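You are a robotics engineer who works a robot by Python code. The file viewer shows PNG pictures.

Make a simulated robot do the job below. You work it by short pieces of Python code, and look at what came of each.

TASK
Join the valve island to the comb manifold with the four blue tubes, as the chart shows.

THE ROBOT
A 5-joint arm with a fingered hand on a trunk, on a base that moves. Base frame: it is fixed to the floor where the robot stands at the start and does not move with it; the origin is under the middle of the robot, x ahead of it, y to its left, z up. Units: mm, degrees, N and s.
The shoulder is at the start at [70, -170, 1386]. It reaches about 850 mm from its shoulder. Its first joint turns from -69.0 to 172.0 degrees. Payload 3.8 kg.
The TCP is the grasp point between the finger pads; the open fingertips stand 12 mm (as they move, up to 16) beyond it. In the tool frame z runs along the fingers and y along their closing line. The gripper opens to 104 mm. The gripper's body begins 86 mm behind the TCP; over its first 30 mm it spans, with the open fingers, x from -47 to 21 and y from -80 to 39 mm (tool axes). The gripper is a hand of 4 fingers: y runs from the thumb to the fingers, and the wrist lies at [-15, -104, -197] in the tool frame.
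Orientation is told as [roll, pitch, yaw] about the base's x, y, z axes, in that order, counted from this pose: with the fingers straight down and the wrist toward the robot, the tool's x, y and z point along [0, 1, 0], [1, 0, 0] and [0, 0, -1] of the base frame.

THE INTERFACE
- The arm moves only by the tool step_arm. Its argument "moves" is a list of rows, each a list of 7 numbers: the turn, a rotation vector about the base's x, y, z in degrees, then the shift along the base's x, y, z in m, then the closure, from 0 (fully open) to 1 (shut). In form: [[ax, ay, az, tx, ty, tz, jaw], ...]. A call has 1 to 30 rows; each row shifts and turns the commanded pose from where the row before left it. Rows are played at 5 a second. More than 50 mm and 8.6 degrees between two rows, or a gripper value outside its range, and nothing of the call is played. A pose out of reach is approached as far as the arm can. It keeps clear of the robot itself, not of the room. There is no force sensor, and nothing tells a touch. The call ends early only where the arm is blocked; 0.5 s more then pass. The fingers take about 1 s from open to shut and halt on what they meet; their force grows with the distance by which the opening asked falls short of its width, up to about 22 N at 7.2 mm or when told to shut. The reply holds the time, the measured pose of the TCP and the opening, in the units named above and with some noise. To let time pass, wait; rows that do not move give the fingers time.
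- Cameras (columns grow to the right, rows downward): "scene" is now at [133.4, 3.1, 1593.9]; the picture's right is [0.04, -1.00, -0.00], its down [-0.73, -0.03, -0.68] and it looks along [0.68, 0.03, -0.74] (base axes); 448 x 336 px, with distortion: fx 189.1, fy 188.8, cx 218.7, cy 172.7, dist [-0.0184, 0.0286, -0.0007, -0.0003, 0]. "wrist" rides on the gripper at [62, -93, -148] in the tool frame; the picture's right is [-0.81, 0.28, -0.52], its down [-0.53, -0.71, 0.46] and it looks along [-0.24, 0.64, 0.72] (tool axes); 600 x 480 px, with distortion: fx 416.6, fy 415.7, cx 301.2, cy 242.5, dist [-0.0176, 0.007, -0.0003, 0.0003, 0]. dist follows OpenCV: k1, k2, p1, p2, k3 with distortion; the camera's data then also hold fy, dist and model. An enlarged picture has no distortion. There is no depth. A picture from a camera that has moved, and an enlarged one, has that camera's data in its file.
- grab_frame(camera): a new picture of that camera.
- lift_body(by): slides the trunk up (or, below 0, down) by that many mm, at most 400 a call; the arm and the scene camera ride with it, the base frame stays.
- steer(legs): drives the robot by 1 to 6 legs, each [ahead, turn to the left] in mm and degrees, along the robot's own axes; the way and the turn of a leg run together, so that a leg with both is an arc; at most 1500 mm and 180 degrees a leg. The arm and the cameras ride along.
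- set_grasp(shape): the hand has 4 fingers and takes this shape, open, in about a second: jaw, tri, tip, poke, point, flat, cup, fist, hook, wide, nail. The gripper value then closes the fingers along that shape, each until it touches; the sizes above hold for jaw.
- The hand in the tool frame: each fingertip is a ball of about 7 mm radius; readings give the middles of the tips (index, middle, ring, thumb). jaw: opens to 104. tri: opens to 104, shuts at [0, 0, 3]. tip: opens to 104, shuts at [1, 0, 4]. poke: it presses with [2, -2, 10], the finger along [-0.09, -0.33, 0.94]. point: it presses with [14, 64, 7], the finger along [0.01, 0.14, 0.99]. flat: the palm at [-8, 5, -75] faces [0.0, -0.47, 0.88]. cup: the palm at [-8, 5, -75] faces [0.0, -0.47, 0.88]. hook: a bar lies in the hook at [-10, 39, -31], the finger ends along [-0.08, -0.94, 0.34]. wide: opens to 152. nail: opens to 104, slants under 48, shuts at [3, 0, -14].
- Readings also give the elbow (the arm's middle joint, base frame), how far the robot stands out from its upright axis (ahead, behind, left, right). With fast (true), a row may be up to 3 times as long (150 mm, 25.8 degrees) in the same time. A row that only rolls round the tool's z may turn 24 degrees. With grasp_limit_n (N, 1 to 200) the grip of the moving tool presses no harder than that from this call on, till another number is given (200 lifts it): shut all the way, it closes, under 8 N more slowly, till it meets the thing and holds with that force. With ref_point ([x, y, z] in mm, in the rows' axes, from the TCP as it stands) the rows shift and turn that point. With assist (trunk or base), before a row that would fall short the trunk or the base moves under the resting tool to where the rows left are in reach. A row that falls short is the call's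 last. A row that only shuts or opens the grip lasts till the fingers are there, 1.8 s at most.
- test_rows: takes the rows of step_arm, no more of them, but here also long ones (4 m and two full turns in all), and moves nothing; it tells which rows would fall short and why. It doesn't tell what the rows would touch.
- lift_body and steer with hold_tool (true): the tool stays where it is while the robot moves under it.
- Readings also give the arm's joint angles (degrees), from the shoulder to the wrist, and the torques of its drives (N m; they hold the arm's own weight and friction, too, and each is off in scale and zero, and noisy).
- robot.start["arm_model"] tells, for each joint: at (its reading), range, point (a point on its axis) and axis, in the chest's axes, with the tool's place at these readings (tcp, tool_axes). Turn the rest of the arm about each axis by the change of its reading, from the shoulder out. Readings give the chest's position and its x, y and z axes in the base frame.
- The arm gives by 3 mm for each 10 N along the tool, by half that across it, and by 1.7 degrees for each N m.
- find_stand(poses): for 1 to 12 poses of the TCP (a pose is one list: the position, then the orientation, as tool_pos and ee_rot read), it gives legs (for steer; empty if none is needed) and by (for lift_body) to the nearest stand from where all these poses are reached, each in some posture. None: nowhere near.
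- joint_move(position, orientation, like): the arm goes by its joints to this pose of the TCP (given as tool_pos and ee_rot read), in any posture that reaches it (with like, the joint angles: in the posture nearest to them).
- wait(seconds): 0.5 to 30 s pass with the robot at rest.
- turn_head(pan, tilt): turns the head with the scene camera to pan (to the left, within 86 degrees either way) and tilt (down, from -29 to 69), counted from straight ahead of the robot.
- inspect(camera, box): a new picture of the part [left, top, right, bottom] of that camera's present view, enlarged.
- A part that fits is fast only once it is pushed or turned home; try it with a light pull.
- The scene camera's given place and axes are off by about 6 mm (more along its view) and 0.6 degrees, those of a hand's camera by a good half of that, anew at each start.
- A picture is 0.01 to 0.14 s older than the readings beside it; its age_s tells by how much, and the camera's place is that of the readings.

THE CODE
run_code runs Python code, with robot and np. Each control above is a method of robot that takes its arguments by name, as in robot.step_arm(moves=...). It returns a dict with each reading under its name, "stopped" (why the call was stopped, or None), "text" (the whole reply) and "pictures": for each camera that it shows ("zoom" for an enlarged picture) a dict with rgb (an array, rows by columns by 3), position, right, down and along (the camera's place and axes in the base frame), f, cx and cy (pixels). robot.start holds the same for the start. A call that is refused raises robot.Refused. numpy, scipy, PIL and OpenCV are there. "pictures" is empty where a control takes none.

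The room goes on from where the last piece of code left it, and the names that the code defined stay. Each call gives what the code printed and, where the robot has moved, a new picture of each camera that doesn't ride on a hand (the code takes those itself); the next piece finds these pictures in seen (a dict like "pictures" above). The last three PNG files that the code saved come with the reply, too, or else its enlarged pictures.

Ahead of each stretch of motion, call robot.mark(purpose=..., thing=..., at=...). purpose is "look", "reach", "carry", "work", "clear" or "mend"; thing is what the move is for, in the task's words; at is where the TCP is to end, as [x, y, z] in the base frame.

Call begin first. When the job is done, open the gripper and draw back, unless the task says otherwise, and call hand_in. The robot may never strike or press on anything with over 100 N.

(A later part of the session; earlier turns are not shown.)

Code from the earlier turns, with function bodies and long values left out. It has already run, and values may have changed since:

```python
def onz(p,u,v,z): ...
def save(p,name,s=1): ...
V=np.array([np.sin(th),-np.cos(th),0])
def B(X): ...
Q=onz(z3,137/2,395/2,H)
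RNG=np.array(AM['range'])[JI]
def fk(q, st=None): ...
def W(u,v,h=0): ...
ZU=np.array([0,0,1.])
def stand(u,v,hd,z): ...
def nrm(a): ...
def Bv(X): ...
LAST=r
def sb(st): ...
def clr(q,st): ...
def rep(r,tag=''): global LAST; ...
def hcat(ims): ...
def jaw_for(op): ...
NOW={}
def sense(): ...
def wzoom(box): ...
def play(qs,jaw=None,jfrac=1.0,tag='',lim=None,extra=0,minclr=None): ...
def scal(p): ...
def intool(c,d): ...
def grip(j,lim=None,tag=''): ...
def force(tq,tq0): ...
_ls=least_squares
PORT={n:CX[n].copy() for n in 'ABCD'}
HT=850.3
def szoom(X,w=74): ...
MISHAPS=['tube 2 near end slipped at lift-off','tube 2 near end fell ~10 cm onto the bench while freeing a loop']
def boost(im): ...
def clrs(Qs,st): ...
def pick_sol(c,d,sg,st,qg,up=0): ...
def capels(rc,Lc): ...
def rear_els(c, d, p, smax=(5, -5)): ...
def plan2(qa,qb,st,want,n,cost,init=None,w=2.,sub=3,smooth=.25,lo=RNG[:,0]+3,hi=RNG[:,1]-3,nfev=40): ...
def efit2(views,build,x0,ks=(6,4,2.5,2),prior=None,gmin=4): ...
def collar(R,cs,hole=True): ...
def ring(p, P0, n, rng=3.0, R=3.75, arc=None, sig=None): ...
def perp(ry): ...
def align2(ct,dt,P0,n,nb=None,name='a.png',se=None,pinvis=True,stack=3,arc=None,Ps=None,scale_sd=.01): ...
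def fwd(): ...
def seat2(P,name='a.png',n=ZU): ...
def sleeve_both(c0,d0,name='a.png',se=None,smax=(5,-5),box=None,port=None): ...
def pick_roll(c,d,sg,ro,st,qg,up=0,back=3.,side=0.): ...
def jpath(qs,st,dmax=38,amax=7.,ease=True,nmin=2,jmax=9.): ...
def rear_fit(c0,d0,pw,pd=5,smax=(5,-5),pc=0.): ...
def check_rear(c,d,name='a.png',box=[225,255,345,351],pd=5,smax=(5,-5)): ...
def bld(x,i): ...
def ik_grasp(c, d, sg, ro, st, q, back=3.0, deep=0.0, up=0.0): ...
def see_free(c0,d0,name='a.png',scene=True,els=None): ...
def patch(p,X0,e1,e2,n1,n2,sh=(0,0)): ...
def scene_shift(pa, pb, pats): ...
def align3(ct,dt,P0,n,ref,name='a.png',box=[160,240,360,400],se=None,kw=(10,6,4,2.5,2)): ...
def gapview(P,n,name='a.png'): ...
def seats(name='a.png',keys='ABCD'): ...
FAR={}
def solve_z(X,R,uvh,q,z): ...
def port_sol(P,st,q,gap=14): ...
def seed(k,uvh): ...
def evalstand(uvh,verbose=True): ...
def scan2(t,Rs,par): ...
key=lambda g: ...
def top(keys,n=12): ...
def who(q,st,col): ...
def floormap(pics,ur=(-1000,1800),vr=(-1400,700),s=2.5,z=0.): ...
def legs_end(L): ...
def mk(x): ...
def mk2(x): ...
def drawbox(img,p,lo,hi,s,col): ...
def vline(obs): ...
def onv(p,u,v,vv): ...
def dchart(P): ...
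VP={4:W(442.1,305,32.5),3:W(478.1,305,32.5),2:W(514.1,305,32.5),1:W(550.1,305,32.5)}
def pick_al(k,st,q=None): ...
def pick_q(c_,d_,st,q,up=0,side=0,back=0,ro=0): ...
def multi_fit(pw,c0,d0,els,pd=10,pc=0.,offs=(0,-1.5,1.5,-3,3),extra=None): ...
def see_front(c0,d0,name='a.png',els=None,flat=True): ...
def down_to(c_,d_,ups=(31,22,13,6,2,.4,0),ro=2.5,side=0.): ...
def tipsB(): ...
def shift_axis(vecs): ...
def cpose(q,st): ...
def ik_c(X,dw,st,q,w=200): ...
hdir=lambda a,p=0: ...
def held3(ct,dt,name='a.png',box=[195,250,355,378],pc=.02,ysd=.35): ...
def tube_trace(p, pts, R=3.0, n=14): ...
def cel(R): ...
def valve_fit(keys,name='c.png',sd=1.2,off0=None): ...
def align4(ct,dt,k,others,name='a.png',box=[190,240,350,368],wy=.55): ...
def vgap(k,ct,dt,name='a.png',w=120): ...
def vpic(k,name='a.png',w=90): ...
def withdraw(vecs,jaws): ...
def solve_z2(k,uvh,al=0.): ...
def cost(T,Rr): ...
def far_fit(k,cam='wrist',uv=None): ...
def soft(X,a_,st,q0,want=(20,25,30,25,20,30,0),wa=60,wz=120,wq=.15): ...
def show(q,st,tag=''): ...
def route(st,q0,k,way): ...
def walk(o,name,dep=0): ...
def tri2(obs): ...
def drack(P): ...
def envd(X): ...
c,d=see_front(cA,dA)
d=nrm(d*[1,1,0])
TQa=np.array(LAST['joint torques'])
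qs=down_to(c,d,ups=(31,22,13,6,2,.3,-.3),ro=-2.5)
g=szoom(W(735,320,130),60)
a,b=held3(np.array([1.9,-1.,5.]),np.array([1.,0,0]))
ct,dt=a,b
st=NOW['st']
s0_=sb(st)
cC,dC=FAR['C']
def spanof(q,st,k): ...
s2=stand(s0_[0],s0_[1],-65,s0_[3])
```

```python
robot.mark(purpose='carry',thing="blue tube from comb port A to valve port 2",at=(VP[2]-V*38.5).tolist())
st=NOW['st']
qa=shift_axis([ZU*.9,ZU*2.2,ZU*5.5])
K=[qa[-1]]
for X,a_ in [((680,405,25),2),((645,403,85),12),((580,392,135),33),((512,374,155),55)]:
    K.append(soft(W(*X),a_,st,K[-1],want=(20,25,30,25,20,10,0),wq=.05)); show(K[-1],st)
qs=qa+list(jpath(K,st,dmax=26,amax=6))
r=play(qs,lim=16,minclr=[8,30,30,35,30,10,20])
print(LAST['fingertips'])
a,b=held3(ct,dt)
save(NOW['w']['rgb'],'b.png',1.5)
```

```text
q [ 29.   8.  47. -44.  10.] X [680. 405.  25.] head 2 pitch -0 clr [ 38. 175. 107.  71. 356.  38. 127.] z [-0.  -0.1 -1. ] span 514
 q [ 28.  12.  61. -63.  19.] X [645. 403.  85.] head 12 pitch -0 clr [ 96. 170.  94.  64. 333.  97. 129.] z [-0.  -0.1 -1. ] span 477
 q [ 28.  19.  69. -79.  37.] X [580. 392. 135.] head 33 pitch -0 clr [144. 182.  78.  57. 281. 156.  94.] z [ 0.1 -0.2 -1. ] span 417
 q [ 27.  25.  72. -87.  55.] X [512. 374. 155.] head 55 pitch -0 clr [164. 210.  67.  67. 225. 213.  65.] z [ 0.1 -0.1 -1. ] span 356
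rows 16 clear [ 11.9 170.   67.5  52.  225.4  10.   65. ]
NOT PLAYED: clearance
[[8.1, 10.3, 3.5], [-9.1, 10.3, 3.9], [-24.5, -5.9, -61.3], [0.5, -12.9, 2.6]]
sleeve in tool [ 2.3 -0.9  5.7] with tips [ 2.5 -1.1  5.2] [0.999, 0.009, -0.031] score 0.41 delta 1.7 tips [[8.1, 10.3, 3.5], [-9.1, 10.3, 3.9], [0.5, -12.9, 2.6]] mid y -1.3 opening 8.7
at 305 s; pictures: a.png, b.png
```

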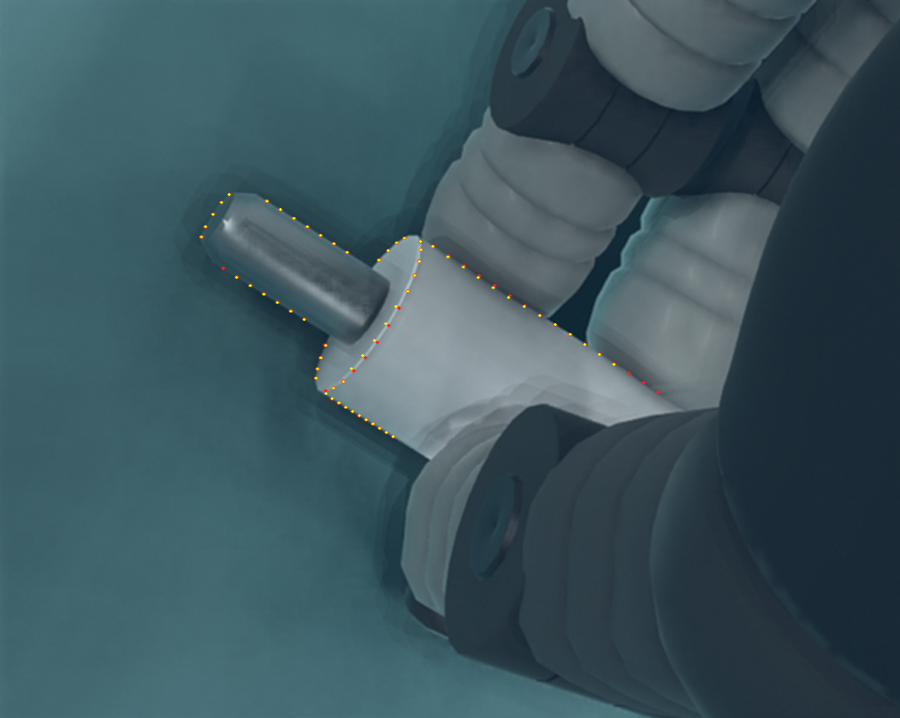

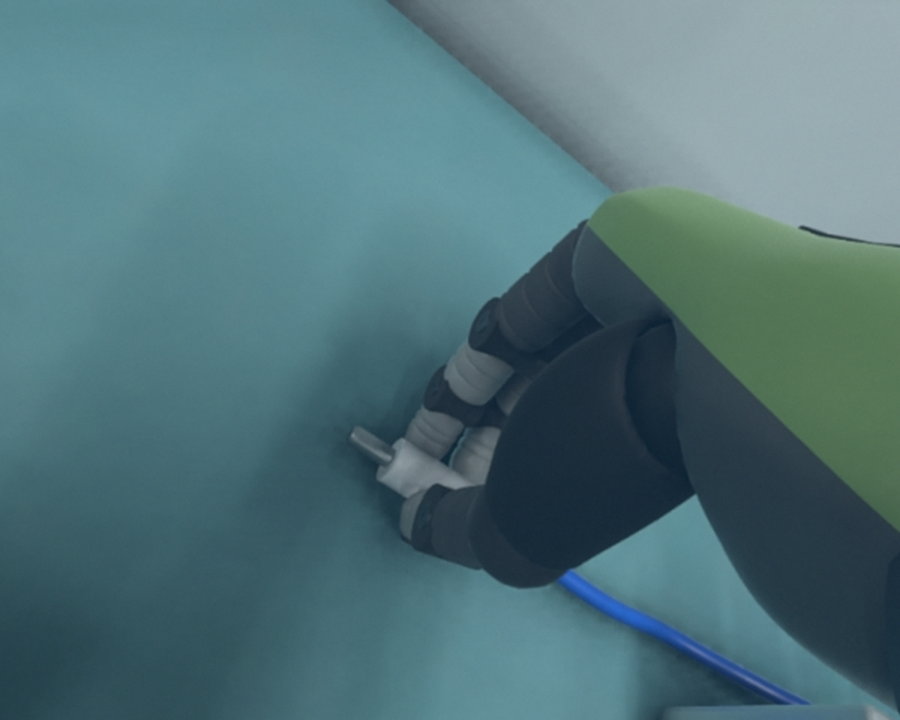

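```python
print([round(clr(q,st)[5],1) for q in qs[:6]])
r=play(qs,lim=16,minclr=[8,30,30,35,30,9,20])
print(LAST['fingertips'])
a,b=held3(ct,dt)
save(NOW['w']['rgb'],'b.png',1.5)
```

```text
[np.float64(10.0), np.float64(11.0), np.float64(13.6), np.float64(23.6), np.float64(44.8), np.float64(71.3)]
rows 16 clear [ 11.9 170.   67.5  52.  225.4  10.   65. ]
 t=308.6 stop None tcpB [510.9 374.5 160.6] open 5.6 q [ 27.4  25.   71.5 -87.3  55.5] st [ 813.2 -247.1  -79.  1469.6] fk-err [-1.4 -1.3 -0. ] 0.10
   off target (B) [1.1 0.7 0.1]
[[8.4, 5.7, 3.0], [-9.6, 3.7, 0.2], [-25.9, -3.9, -66.3], [1.2, -2.2, -0.1]]
sleeve in tool [1.8 0.7 5.5] with tips [1.6 1.  6. ] [0.97, 0.145, 0.195] score 0.94 delta 2.5 tips [[8.4, 5.7, 3.0], [-9.6, 3.7, 0.2], [1.2, -2.2, -0.1]] mid y 1.2 opening 5.6
at 309 s; pictures: scene, a.png, b.png
```

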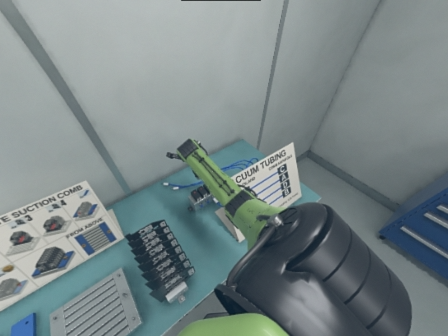

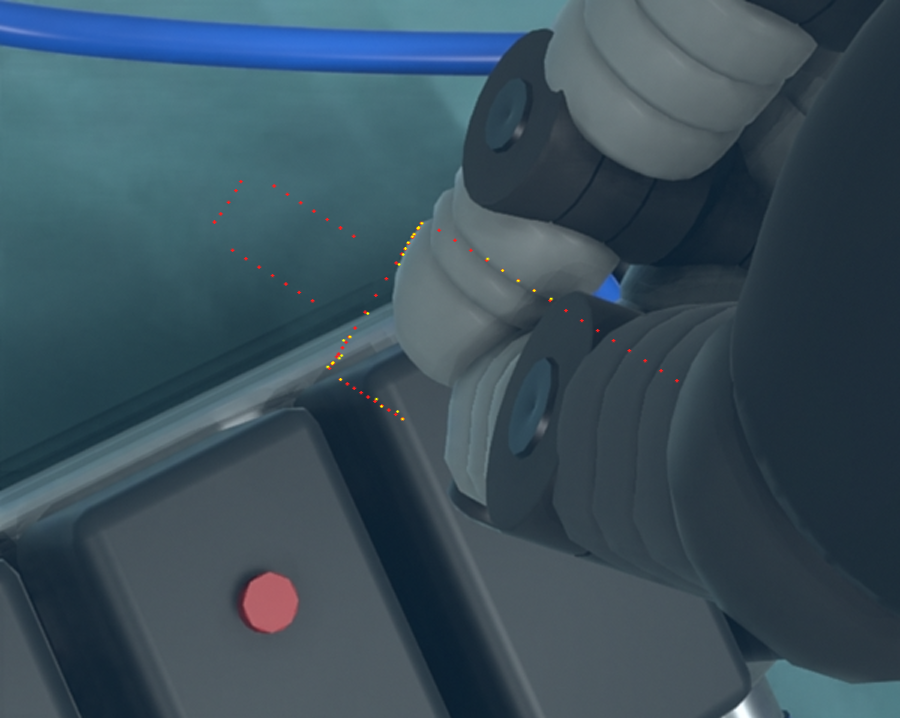

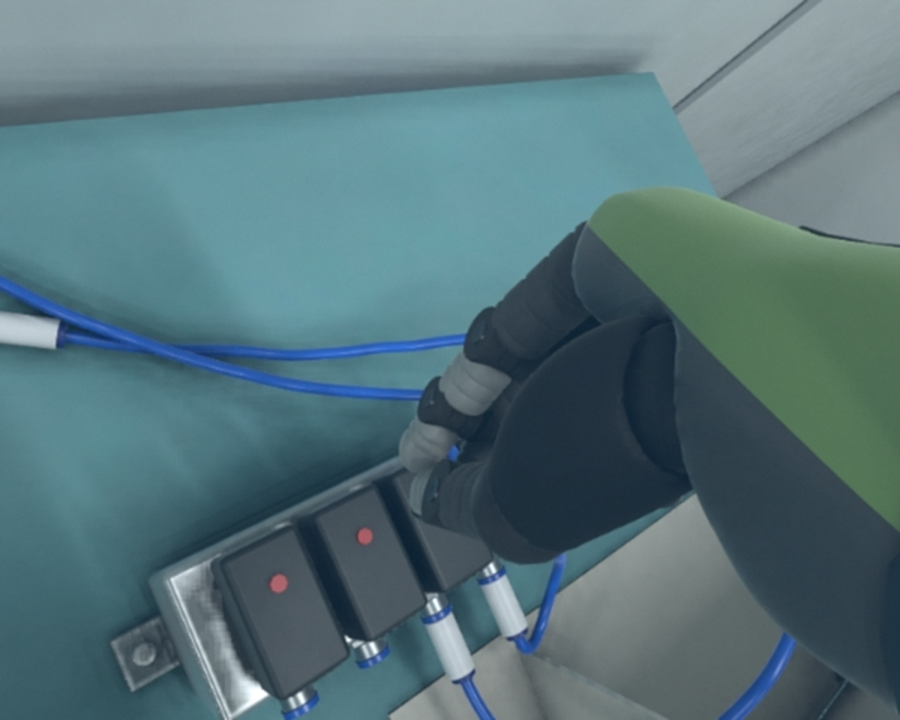

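```python
MISHAPS.append("A's free end slipped from the pinch on the way to the valve and fell back on the bench, across C's tube")
s=robot.inspect(camera='scene',box=[150,160,230,220]); SZ=s['pictures']['zoom']; save(SZ['rgb'],'a.png',2.5)
s=robot.inspect(camera='scene',box=[190,145,270,205]); SZ2=s['pictures']['zoom']; save(SZ2['rgb'],'b.png',2.5)
g=wzoom([0,150,160,278]); save(g['rgb'],'c.png',1.5)
```

```text
at 309 s; pictures: a.png, b.png, c.png
```

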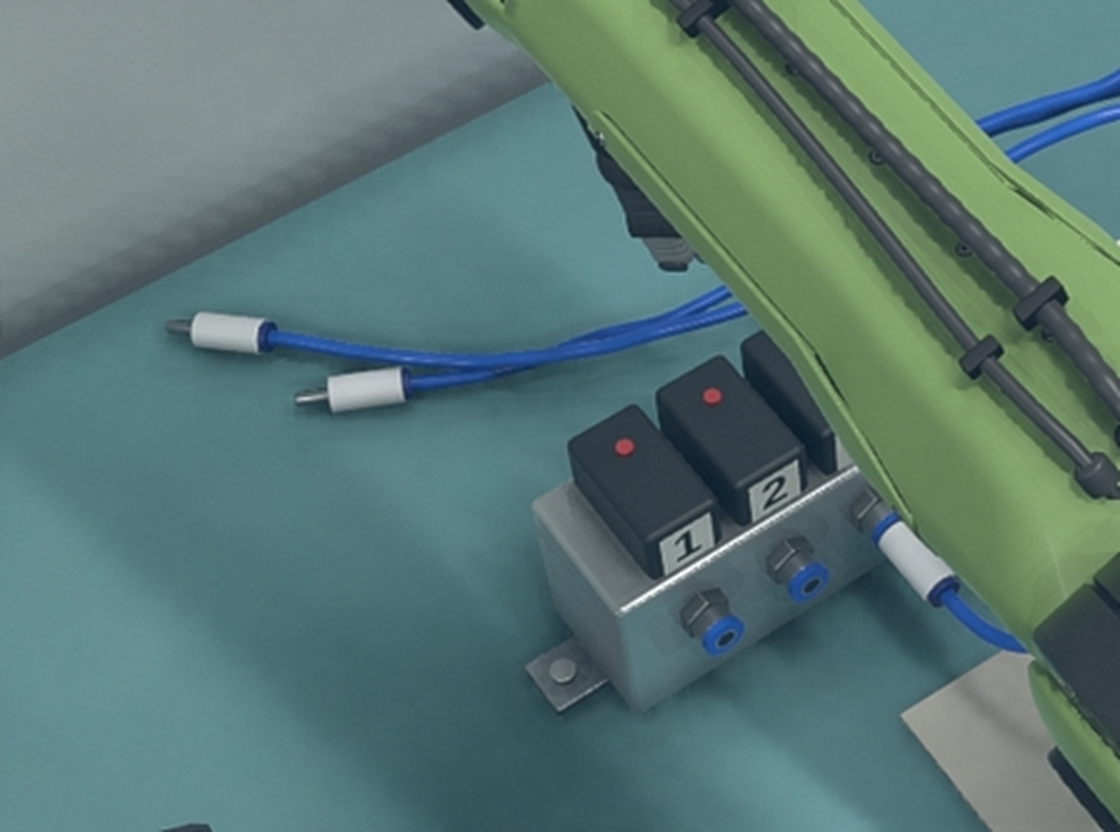

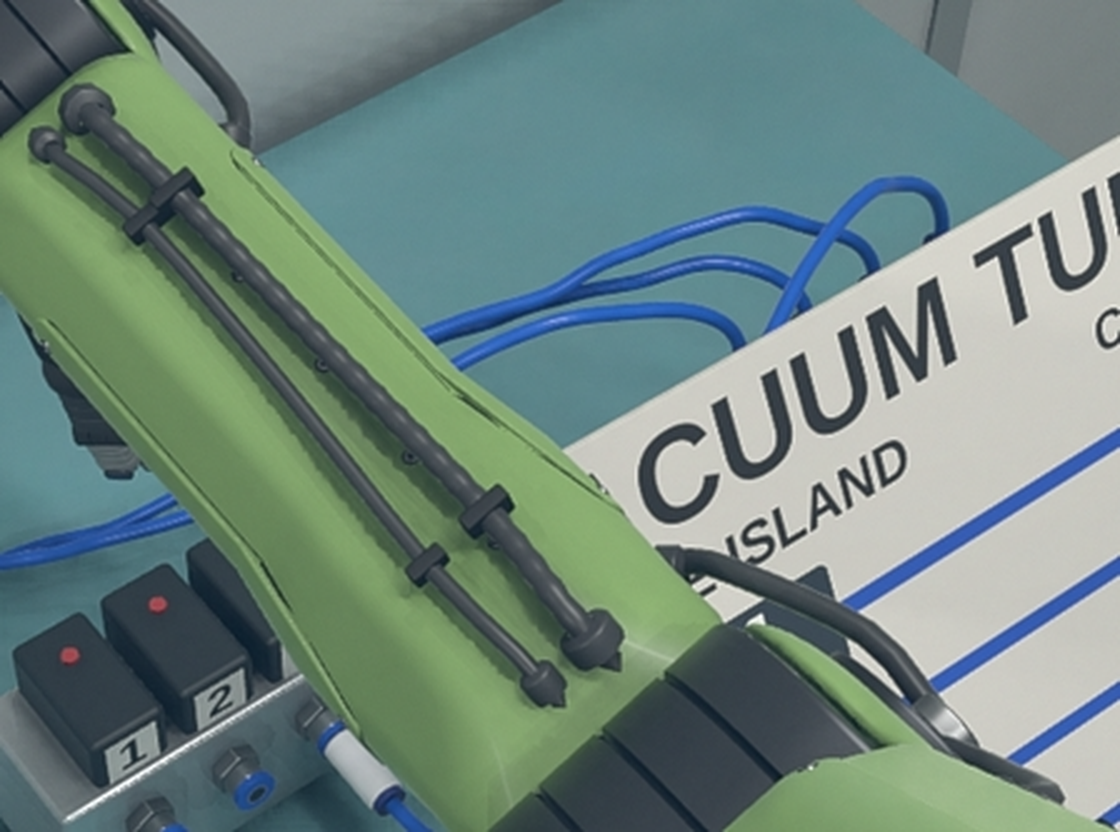

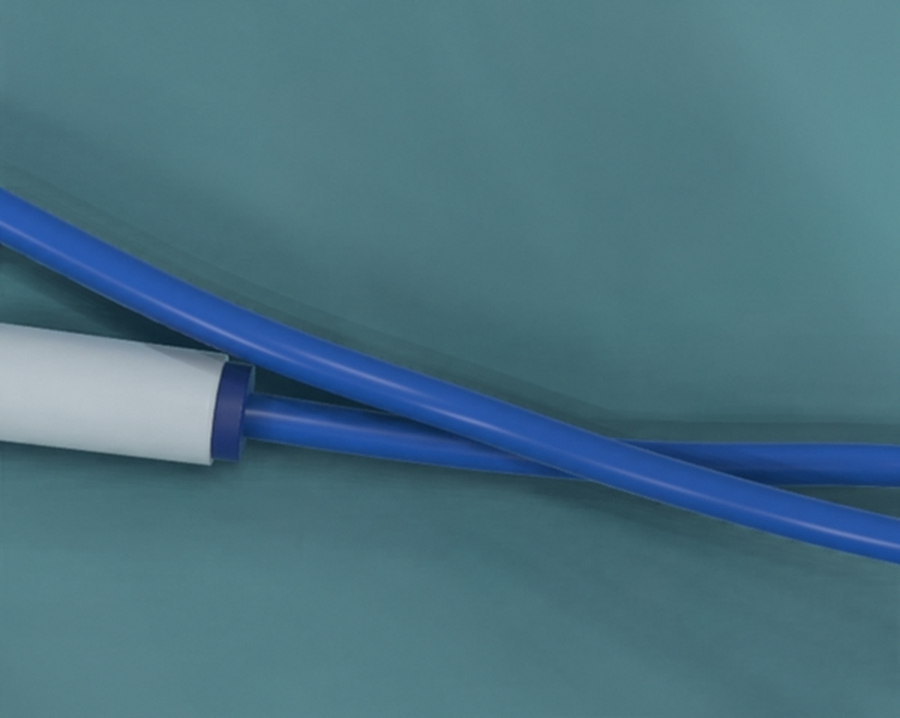

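```python
p_=scal(SZ)
def px(u,v,s=2.5): return (u+.5)/s-.5,(v+.5)/s-.5
a1=onz(p_,*px(228,332),HT+7); a2=onz(p_,*px(168,326),HT+7); print(B(a1),Bv(Q+nrm(a2-a1)))
FAR['A']=(a1,nrm(a2-a1))
i1=far_fit('A',cam='scene'); i2=far_fit('C',cam='scene'); save(hcat([i1,i2]),'a.png',1.3)
cA,dA=FAR['A']; s0_=sb(NOW['st'])
for hd in (-48,-52,-56,-60,-64):
    for z in (1260,1300,1340,1380):
        s2=stand(s0_[0],s0_[1],hd,z); q,e,al=pick_q(cA,dA,s2,[45,32,25,-40,50],ro=1); print(hd,z,q.round(0),'%.2f al %.1f'%(e,al),clr(q,s2).round(0))
```

```text
[620.1 565.1  -2.7] [0.7 0.7 0. ]
A scene [618.9 564.   -2.7] heading 47.3 0.42 was [620.1 565.1  -2.7]
C scene [589.3 505.8  -2.7] heading 30.0 0.41 was [587.  506.1  -2.7]
-48 1260 [ 37.  46.  41. -72.  62.] 0.00 al -3.5 [ 13.  27.  84. 116. 345.  57.  88.]
-48 1300 [ 36.  44.  35. -63.  65.] 0.00 al -0.5 [ 14.  28.  90. 124. 340.  78.  85.]
-48 1340 [ 37.  43.  26. -51.  68.] 0.00 al 4.2 [ 13.  31. 103. 122. 334.  91.  81.]
-48 1380 [ 43.  41.   3. -24.  71.] 0.34 al 15.1 [ 10.  36. 140.  93. 319. 103.  71.]
-52 1260 [ 37.  42.  45. -70.  63.] 0.00 al 1.6 [ 13.  29.  69. 104. 337.  55.  83.]
-52 1300 [ 36.  41.  39. -61.  66.] 0.00 al 4.5 [ 12.  31.  75. 112. 333.  76.  80.]
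-52 1340 [ 36.  39.  31. -49.  69.] 0.00 al 9.0 [ 11.  33.  86. 108. 327.  89.  76.]
-52 1380 [ 40.  38.  13. -28.  73.] 0.00 al 17.4 [  9.  37. 114.  87. 316.  98.  69.]
-56 1260 [ 37.  39.  48. -67.  64.] 0.00 al 6.9 [ 12.  32.  56.  90. 330.  56.  78.]
-56 1300 [ 36.  38.  42. -58.  67.] 0.00 al 10.0 [ 11.  33.  63.  98. 326.  76.  76.]
-56 1340 [ 36.  36.  34. -46.  71.] 0.00 al 14.5 [ 10.  35.  74.  93. 320.  86.  72.]
-56 1380 [ 40.  35.  15. -24.  73.] 0.00 al 22.6 [  7.  39.  98.  73. 310.  95.  65.]
-60 1260 [ 38.  35.  51. -64.  65.] 0.00 al 12.5 [ 10.  35.  47.  79. 323.  57.  73.]
-60 1300 [ 36.  34.  45. -54.  68.] 0.00 al 15.6 [  9.  36.  54.  83. 319.  77.  71.]
-60 1340 [ 36.  33.  35. -41.  71.] 0.00 al 20.2 [  8.  38.  67.  78. 313.  84.  67.]
-60 1380 [ 43.  31.  10. -16.  73.] 1.09 al 28.9 [  6.  41.  92.  53. 303.  92.  56.]
-64 1260 [ 38.  31.  52. -60.  66.] 0.00 al 18.1 [  9.  37.  41.  69. 316.  58.  69.]
-64 1300 [ 37.  30.  45. -49.  69.] 0.00 al 21.3 [  8.  39.  50.  69. 312.  76.  66.]
-64 1340 [ 37.  29.  34. -36.  71.] 0.00 al 25.9 [  6.  39.  63.  63. 307.  84.  61.]
-64 1380 [ 44.  28.  11. -11.  73.] 5.16 al 33.8 [  7.  45.  79.  38. 296.  89.  49.]
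at 309 s; pictures: a.png
```

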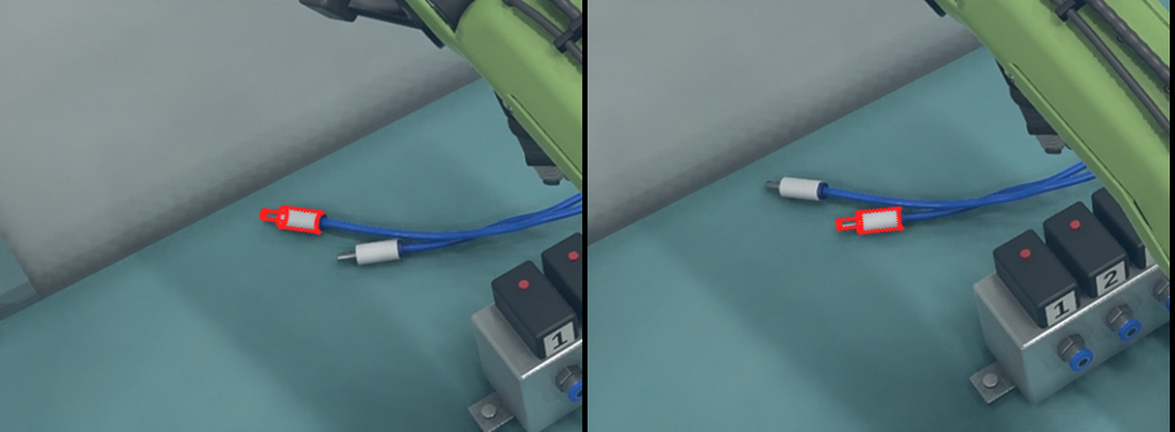

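```python
HD,ZZ=-52,1255
s1=stand(s0_[0],s0_[1],HD,s0_[3]); s2=stand(s0_[0],s0_[1],HD,ZZ)
for hd in np.linspace(s0_[2],HD,6): show(NOW['q'],stand(s0_[0],s0_[1],hd,s0_[3]),'%.0f'%hd)
qh,e,al=pick_q(cA,dA,s2,[37,42,45,-70,63],up=45,ro=1); show(qh,s2,'hover %.2f al %.1f'%(e,al)); show(qh,s1)
q,e,al=pick_q(cA,dA,s2,[37,42,45,-70,63],up=0,ro=1); show(q,s2,'pick %.2f al %.1f'%(e,al)); print(who(q,s2,5),who(q,s2,2),who(q,s2,1))
Kp=plan2(NOW['q'],qh,s1,[30,35,40,50,30,35,30],3,lambda T,Rr:np.r_[np.diff(T,axis=0).ravel()*.15,np.diff(T,2,axis=0).ravel()*.2])
for q in jpath(list(Kp),s1,dmax=36,amax=7.5): show(q,s1,'   ')
for hd,z in ((-52,1430),(-52,1470),(-58,1400),(-62,1400),(-62,1420)):
    s3=stand(s0_[0],s0_[1],hd,z); q,e,al=port_sol(VP[2],s3,np.array([-5,40,80,-90,115.]),gap=10); show(q,s3,'%d %d al %.1f'%(hd,z,al))
```

```text
-79 q [ 27.  25.  72. -87.  56.] X [513. 375. 155.] head 55 pitch -0 clr [164. 209.  67.  67. 226. 212.  65.] z [ 0.1 -0.1 -1. ] span 357
-74 q [ 27.  25.  72. -87.  56.] X [573. 400. 155.] head 50 pitch -0 clr [164. 181.  86.  75. 282. 170.  98.] z [ 0.1 -0.1 -1. ] span 417
-68 q [ 27.  25.  72. -87.  56.] X [635. 420. 155.] head 44 pitch -0 clr [164. 159. 107.  93. 339. 137. 152.] z [ 0.1 -0.2 -1. ] span 480
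-63 q [ 27.  25.  72. -87.  56.] X [698. 434. 155.] head 39 pitch -0 clr [164. 143. 122. 138. 399.  99. 202.] z [ 0.1 -0.2 -1. ] span 543
-57 q [ 27.  25.  72. -87.  56.] X [763. 442. 155.] head 33 pitch -0 clr [164. 133. 140. 192. 460.  50. 246.] z [ 0.1 -0.2 -1. ] span 607
-52 q [ 27.  25.  72. -87.  56.] X [828. 443. 155.] head 28 pitch -0 clr [164. 129. 165. 248. 482.  34. 299.] z [ 0.1 -0.2 -1. ] span 670
hover 0.00 al -0.7 q [ 40.  44.  51. -79.  59.] X [620. 563.  43.] head 48 pitch 1 clr [ 59.  28.  64. 119. 345.  65. 109.] z [-0.  0. -1.] span 504
 q [ 40.  44.  51. -79.  59.] X [620. 563. 258.] head 48 pitch 1 clr [273.  28. 158. 257. 437. 195. 273.] z [-0.  0. -1.] span 537
pick 0.00 al 1.3 q [ 38.  43.  46. -71.  63.] X [620. 563.  -2.] head 48 pitch 3 clr [ 13.  29.  68. 102. 338.  53.  83.] z [ 0.  0. -1.] span 509
[(27, 53, [650.0, 192.0, 215.0]), (26, 53, [650.0, 192.0, 215.0]), (25, 60, [656.0, 239.0, 212.0])] [(27, 68, [650.0, 192.0, 215.0]), (26, 68, [650.0, 192.0, 215.0]), (25, 93, [656.0, 239.0, 212.0])] [(15, 29, [596.0, 589.0, 37.0]), (8, 31, [605.0, 582.0, 79.0]), (17, 32, [598.0, 585.0, 82.0])]
    q [ 28.  26.  71. -88.  56.] X [818. 449. 160.] head 29 pitch -1 clr [169. 123. 163. 244. 481.  40. 293.] z [ 0.1 -0.2 -1. ] span 662
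    q [ 29.  28.  69. -88.  56.] X [798. 462. 169.] head 31 pitch -1 clr [179. 112. 158. 236. 478.  47. 282.] z [ 0.  -0.2 -1. ] span 646
    q [ 30.  30.  67. -88.  56.] X [772. 477. 181.] head 33 pitch -2 clr [192.  98. 154. 230. 475.  59. 272.] z [ 0.  -0.2 -1. ] span 627
    q [ 32.  33.  65. -88.  56.] X [747. 492. 193.] head 36 pitch -3 clr [204.  85. 151. 225. 474.  76. 264.] z [ 0.  -0.1 -1. ] span 609
    q [ 33.  35.  62. -87.  57.] X [722. 507. 206.] head 38 pitch -3 clr [218.  73. 149. 225. 468.  96. 261.] z [-0.  -0.1 -1. ] span 592
    q [ 35.  37.  60. -86.  57.] X [696. 521. 218.] head 41 pitch -3 clr [231.  61. 150. 228. 457. 118. 261.] z [-0.  -0.1 -1. ] span 576
    q [ 37.  40.  57. -84.  58.] X [671. 536. 231.] head 43 pitch -2 clr [245.  50. 151. 236. 448. 143. 265.] z [-0.  -0.1 -1. ] span 562
    q [ 38.  42.  54. -82.  59.] X [645. 549. 244.] head 46 pitch -1 clr [259.  39. 154. 247. 441. 168. 270.] z [-0. -0. -1.] span 549
    q [ 39.  44.  52. -80.  59.] X [627. 559. 254.] head 47 pitch 1 clr [269.  32. 157. 254. 438. 187. 272.] z [-0. -0. -1.] span 540
    q [ 40.  44.  51. -79.  59.] X [620. 563. 258.] head 48 pitch 1 clr [273.  28. 158. 257. 437. 195. 273.] z [-0.  0. -1.] span 537
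-52 1430 al -14.2 q [ -14.   40.   85. -103.  126.] X [513. 266.  34.] head 90 pitch 2 clr [ 51. 282.  60.  38. 194.  65.  10.] z [-0.2 -0.  -1. ] span 363
-52 1470 al -10.6 q [-12.  38.  77. -95. 126.] X [513. 266.  34.] head 90 pitch 2 clr [ 53. 282.  59.  38. 192.  79.   9.] z [-0.2 -0.  -1. ] span 363
-58 1400 al -9.9 q [  -9.   40.   92. -107.  120.] X [513. 266.  34.] head 90 pitch 2 clr [ 53. 282.  49.  38. 192.  82.   8.] z [-0.2 -0.  -1. ] span 363
-62 1400 al -5.3 q [  -6.   38.   92. -106.  115.] X [513. 266.  34.] head 90 pitch 2 clr [ 51. 282.  44.  39. 188.  99.   6.] z [-0.1 -0.  -1. ] span 363
-62 1420 al -4.0 q [  -5.   37.   88. -102.  115.] X [513. 266.  34.] head 90 pitch 2 clr [ 51. 282.  44.  39. 187. 104.   5.] z [-0.1 -0.  -1. ] span 363
at 309 s; pictures: none, as the robot has not moved
```

```python
robot.mark(purpose='mend',thing="fallen free end of the blue tube from comb port A",at=(cA+ZU*6).tolist())
r=robot.steer(legs=[[0,HD-s0_[2]]]); rep(r); sense(); st=NOW['st']; s0_=sb(st)
s2=stand(s0_[0],s0_[1],s0_[2],ZZ)
qh,e,al=pick_q(cA,dA,s2,[37,42,45,-70,63],up=45,ro=1)
Kp=plan2(NOW['q'],qh,st,[30,25,40,50,30,30,30],3,lambda T,Rr:np.r_[np.diff(T,axis=0).ravel()*.15,np.diff(T,2,axis=0).ravel()*.2])
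r=play(jpath(list(Kp),st,dmax=36,amax=7.5),jaw=jaw_for(25),minclr=[30,24,30,35,30,25,20])
i1=far_fit('A'); i2=far_fit('C'); save(hcat([i1,i2]),'a.png',1.)
save(NOW['w']['rgb'],'b.png',1.5)
```

```text
t=311.1 stop None tcpB [826.  445.5 159.5] open 0.1 q [ 27.3  25.1  71.6 -87.4  55.4] st [ 812.9 -246.7  -51.9 1469.6] fk-err [-1.8 -0.7  1.1] 0.05
rows 10 clear [169.3  28.2 149.4 225.2 436.7  39.7 260.9]
 t=314.2 stop None tcpB [618.8 560.  263.4] open 24.0 q [ 39.5  44.2  51.4 -79.4  59.4] st [ 813.4 -246.8  -51.9 1469.6] fk-err [ 0.9 -2.   0.6] 0.21
   off target (B) [ 1.6 -1.3  0.6]
A wrist [616.5 564.1  -2.7] heading 47.5 0.32 was [618.9 564.   -2.7]
C wrist [586.6 506.4  -2.7] heading 27.1 0.27 was [589.3 505.8  -2.7]
at 314 s; pictures: scene, a.png, b.png
```

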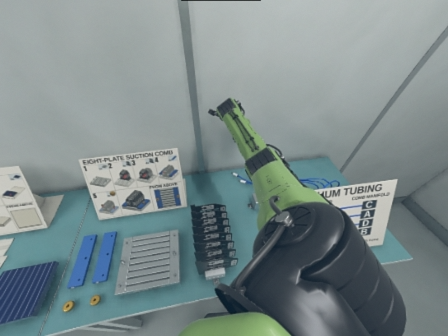

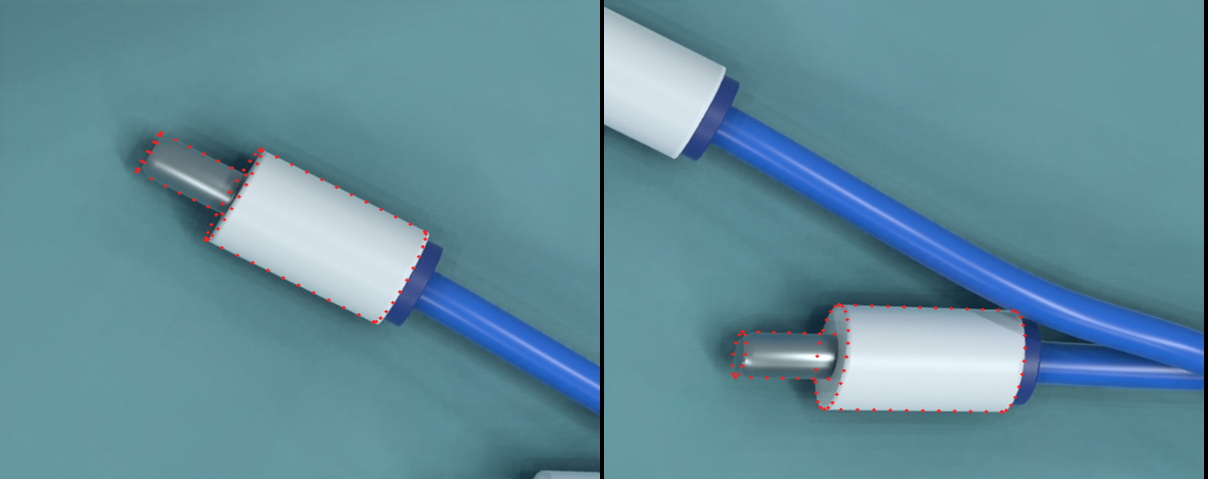

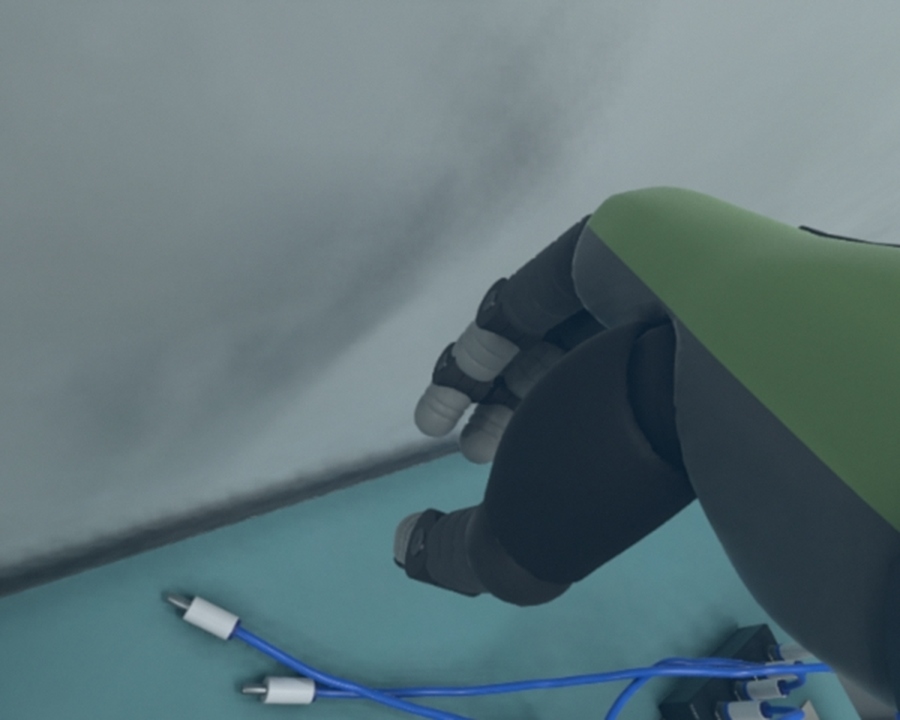

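```python
r=robot.lift_body(by=ZZ-NOW['st'][3]); rep(r); sense(); show(NOW['q'],NOW['st'])
c,d=see_front(*FAR['A'])
save(NOW['w']['rgb'],'b.png',1.5)
```

```text
t=317.4 stop None tcpB [619.6 560.9  51.3] open 24.0 q [ 39.4  44.2  51.4 -79.4  59.4] st [ 815.5 -248.   -51.9 1255.6] fk-err [ 0.4  0.8 -2.1] 0.12
 q [ 39.  44.  51. -80.  59.] X [622. 561.  45.] head 48 pitch 1 clr [ 60.  30.  66. 121. 347.  64. 110.] z [-0.  0. -1.] span 505
wrist [616.2 563.6  -1.3] [0.657, 0.749, -0.086] 0.26 70
at 317 s; pictures: scene, a.png, b.png
```

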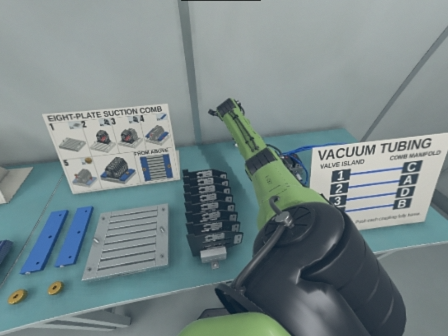

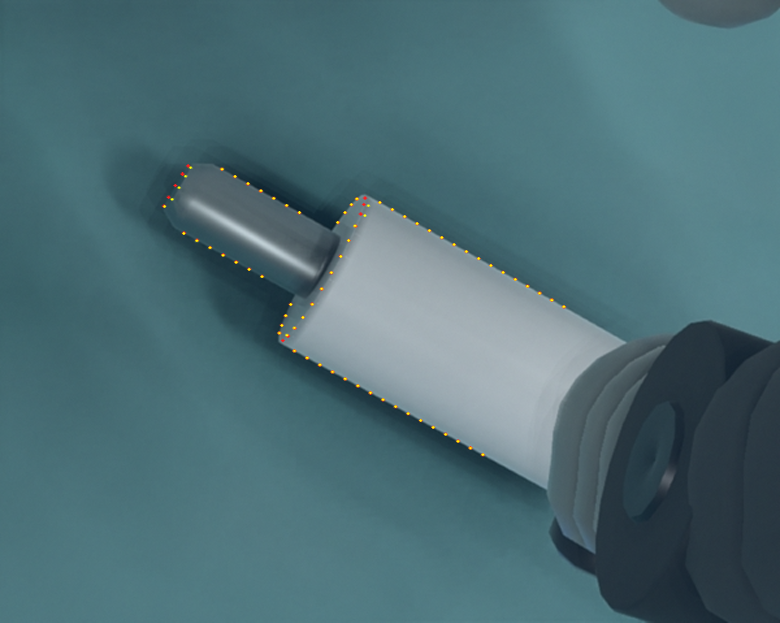

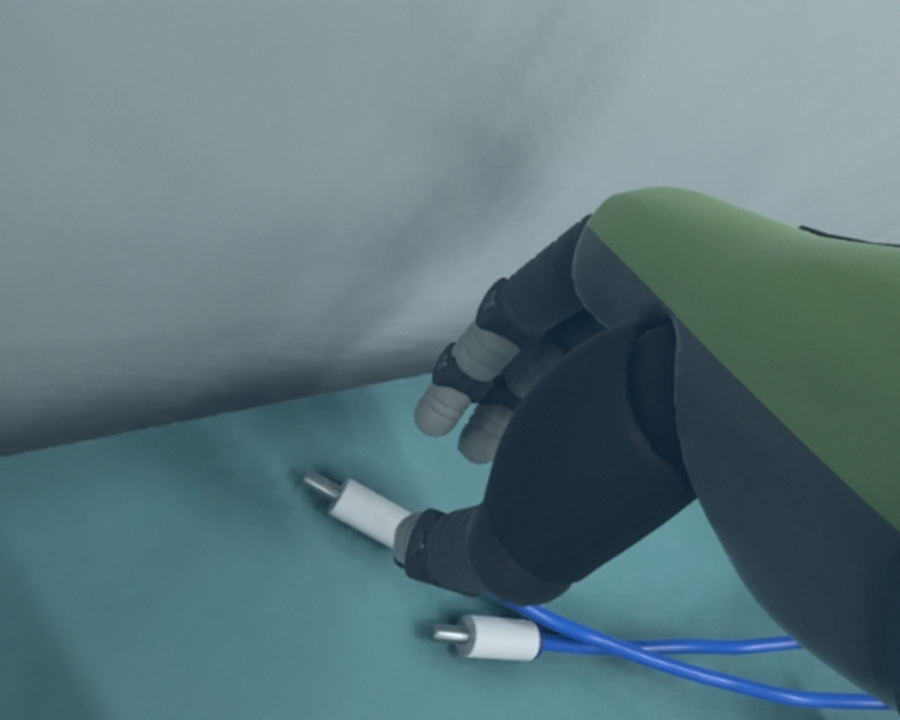

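```python
d3=d.copy(); d=nrm(d*[1,1,0]); d=nrm(d+FAR['A'][1]); TQa=np.array(LAST['joint torques'])
qs=down_to(c,d,ups=(32,24,15,7,2.5,0,-.7),ro=.8,side=.6)
play(qs,minclr=[5,22,30,40,30,30,20])
print(np.round(tipsB(),1).tolist(), force(LAST['joint torques'],TQa))
a,b=held3(*intool(c,d3))
```

```text
al 1.4
rows 7 clear [ 12.3  28.9  68.9 103.3 334.7  53.9  81.1]
 t=319.1 stop None tcpB [614.  560.1   2.4] open 24.6 q [ 38.1  42.8  44.2 -70.4  63.1] st [ 815.6 -248.   -51.9 1255.6] fk-err [ 1.6 -1.3 -0.2] 0.13
   off target (B) [ 0.  -1.1 -0.2]
[[605.6, 581.5, -1.1], [592.7, 568.1, -1.6], [629.1, 548.8, -1.6]] [-0.5  1.2  0.4]
sleeve in tool [ 3.4 -0.7  3.1] with tips [ 2.9 -0.   4.2] [0.993, 0.012, 0.114] score 0.30 delta 0.7 tips [[9.5, 19.9, 3.9], [-9.1, 20.6, 3.9], [0.7, -19.4, 3.6]] mid y 0.4 opening 24.6
at 319 s; pictures: scene, a.png
```

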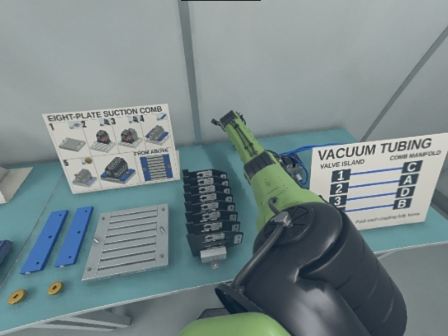

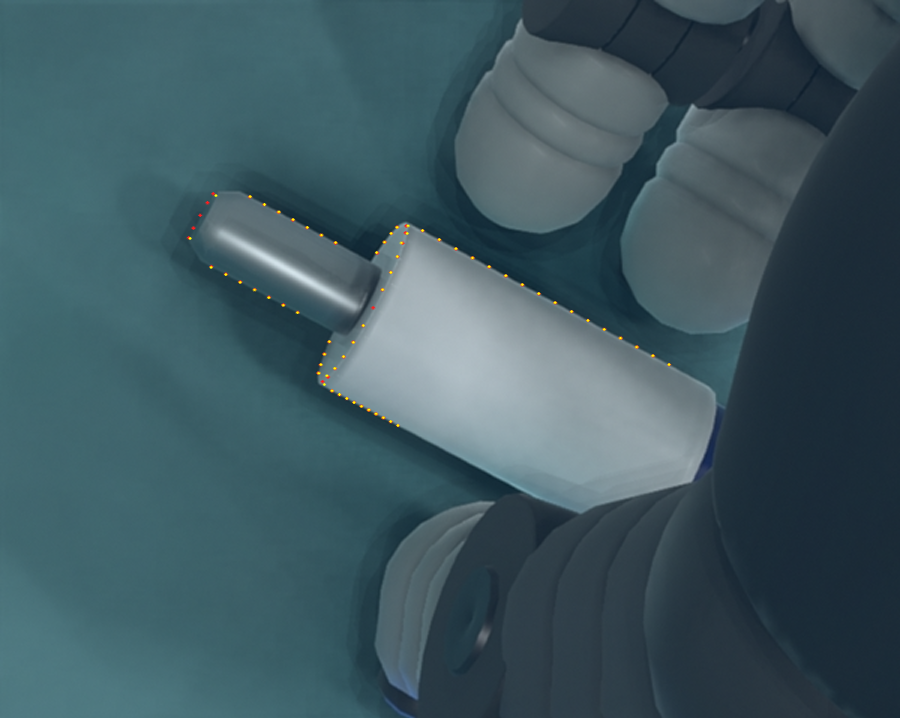

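```python
grip(1.0,12)
print(force(LAST['joint torques'],TQa))
a,b=held3(np.array([3.,-1.5,3.5]),nrm(np.array([1.,-.03,.1])))
```

```text
t=320.8 stop None tcpB [614.8 560.3   3.3] open 7.4 q [ 38.3  42.7  43.9 -70.2  63. ] st [ 815.7 -248.2  -51.9 1255.5] fk-err [ 1.9 -1.1 -1.7] 0.22
[[9.3, 7.7, 4.4], [-9.2, 9.9, 3.8], [-25.4, -7.3, -60.4], [0.9, -14.8, 2.8]]
[0.8 0.8 1.1]
sleeve in tool [ 2.5 -1.8  4.5] with tips [ 3.  -2.5  3.4] [0.993, -0.054, 0.106] score 0.33 delta -0.1 tips [[9.3, 7.7, 4.4], [-9.2, 9.9, 3.8], [0.9, -14.8, 2.8]] mid y -3.0 opening 7.4
at 321 s; pictures: scene, a.png
```

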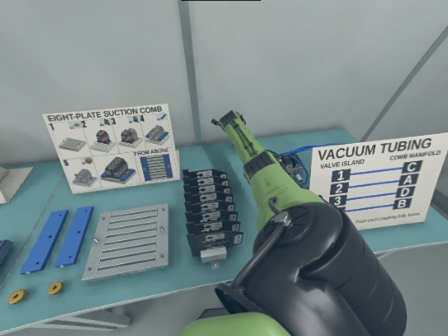

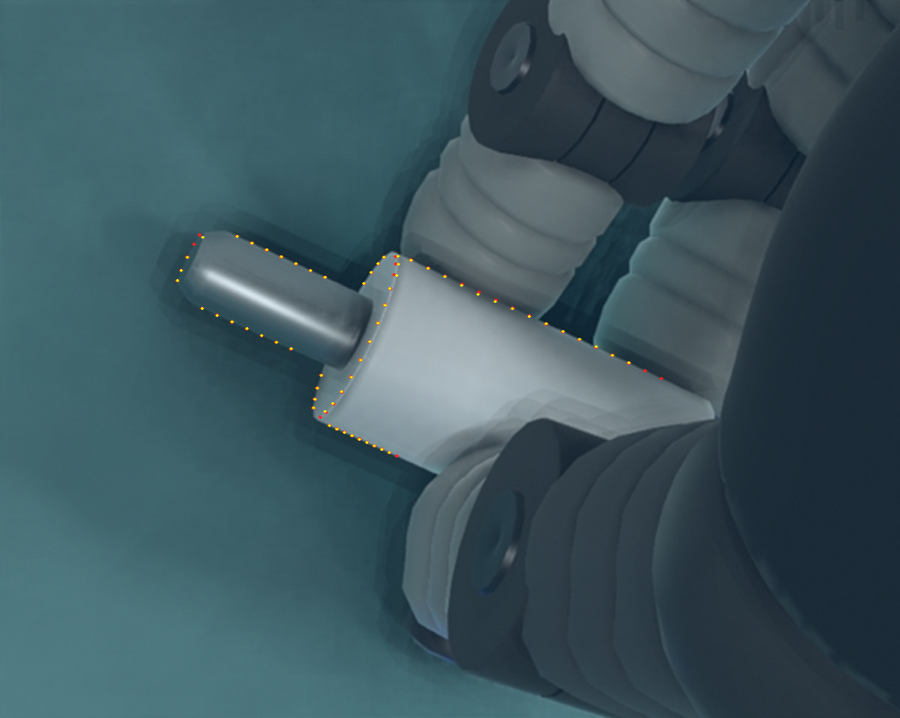

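```python
ct,dt=a,b
robot.mark(purpose='carry',thing="blue tube from comb port A to valve port 2",at=(VP[2]-V*38.5).tolist())
st=NOW['st']
qa=shift_axis([ZU*.9,ZU*2.2,ZU*5.5])
K=[qa[-1]]
def soft2(X,a_,p_,st,q0_,**k):
    dw=hdir(a_)*np.cos(np.radians(p_))+ZU*np.sin(np.radians(p_))
    def f(q):
        t,R,P=fk(q,st); return np.r_[t+R@ct-X,80*(R@dt-dw),.05*(q-q0_)]
    return _ls(f,np.clip(q0_,RNG[:,0]+3.1,RNG[:,1]-3.1),bounds=(RNG[:,0]+3,RNG[:,1]-3)).x
for X,a_,p_ in [((613,558,20),45,-3),((610,545,48),43,0)]:
    K.append(soft2(W(*X),a_,p_,st,K[-1])); show(K[-1],st)
qs=qa+list(jpath(K,st,dmax=18,amax=4))
r=play(qs,lim=16,minclr=[8,22,30,35,30,30,20])
print(LAST['fingertips'])
a,b=held3(ct,dt)
```

```text
q [ 30.  45.  57. -74.  68.] X [613. 558.  20.] head 45 pitch -3 clr [ 35.  37.  44.  94. 324.  62.  86.] z [-0.   0.1 -1. ] span 497
 q [ 19.  49.  73. -76.  76.] X [610. 545.  48.] head 43 pitch -0 clr [ 64.  55.   6.  90. 297.  74.  95.] z [-0.1  0.2 -1. ] span 487
rows 9 clear [ 13.   29.8   5.7  89.2 296.6  53.7  81.5]
NOT PLAYED: clearance
[[9.3, 7.7, 4.4], [-9.2, 9.9, 3.8], [-25.4, -7.3, -60.4], [0.9, -14.8, 2.8]]
sleeve in tool [ 2.5 -1.8  4.5] with tips [ 3.  -2.5  3.4] [0.993, -0.053, 0.106] score 0.33 delta -0.1 tips [[9.3, 7.7, 4.4], [-9.2, 9.9, 3.8], [0.9, -14.8, 2.8]] mid y -3.0 opening 7.4
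at 321 s; pictures: a.png
```

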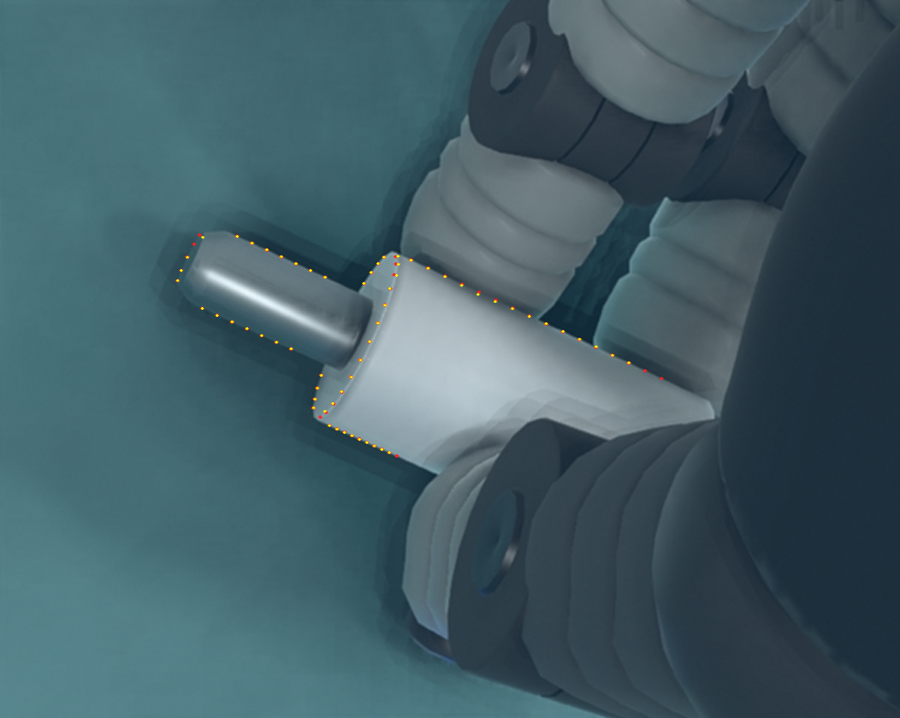

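```python
qs=shift_axis([ZU*.9,ZU*2.2,ZU*5.5,ZU*12-V*1,ZU*19-V*3,ZU*24-V*4,ZU*25-V*4.5])
r=play(qs,lim=16,minclr=[8,22,45,35,30,30,20])
print(LAST['fingertips'])
a,b=held3(ct,dt)
```

```text
rows 7 clear [ 13.   29.8  66.9 103.9 335.2  53.7  81.5]
 t=322.7 stop None tcpB [613.  557.5  26.5] open 6.5 q [ 38.4  43.8  48.3 -76.2  61.3] st [ 815.4 -247.6  -51.9 1255.5] fk-err [ 0.5 -0.6 -0.3] 0.19
   off target (B) [-2.7  0.2 -1. ]
[[9.3, 7.7, 4.4], [-7.2, 8.6, 2.5], [-24.9, -5.3, -66.2], [-1.4, -13.5, 3.6]]
sleeve in tool [ 2.6 -2.1  4.4] with tips [ 2.9 -2.4  3.8] [0.994, -0.081, 0.078] score 0.43 delta 0.3 tips [[9.3, 7.7, 4.4], [-7.2, 8.6, 2.5], [-1.4, -13.5, 3.6]] mid y -2.7 opening 6.5
at 323 s; pictures: scene, a.png
```

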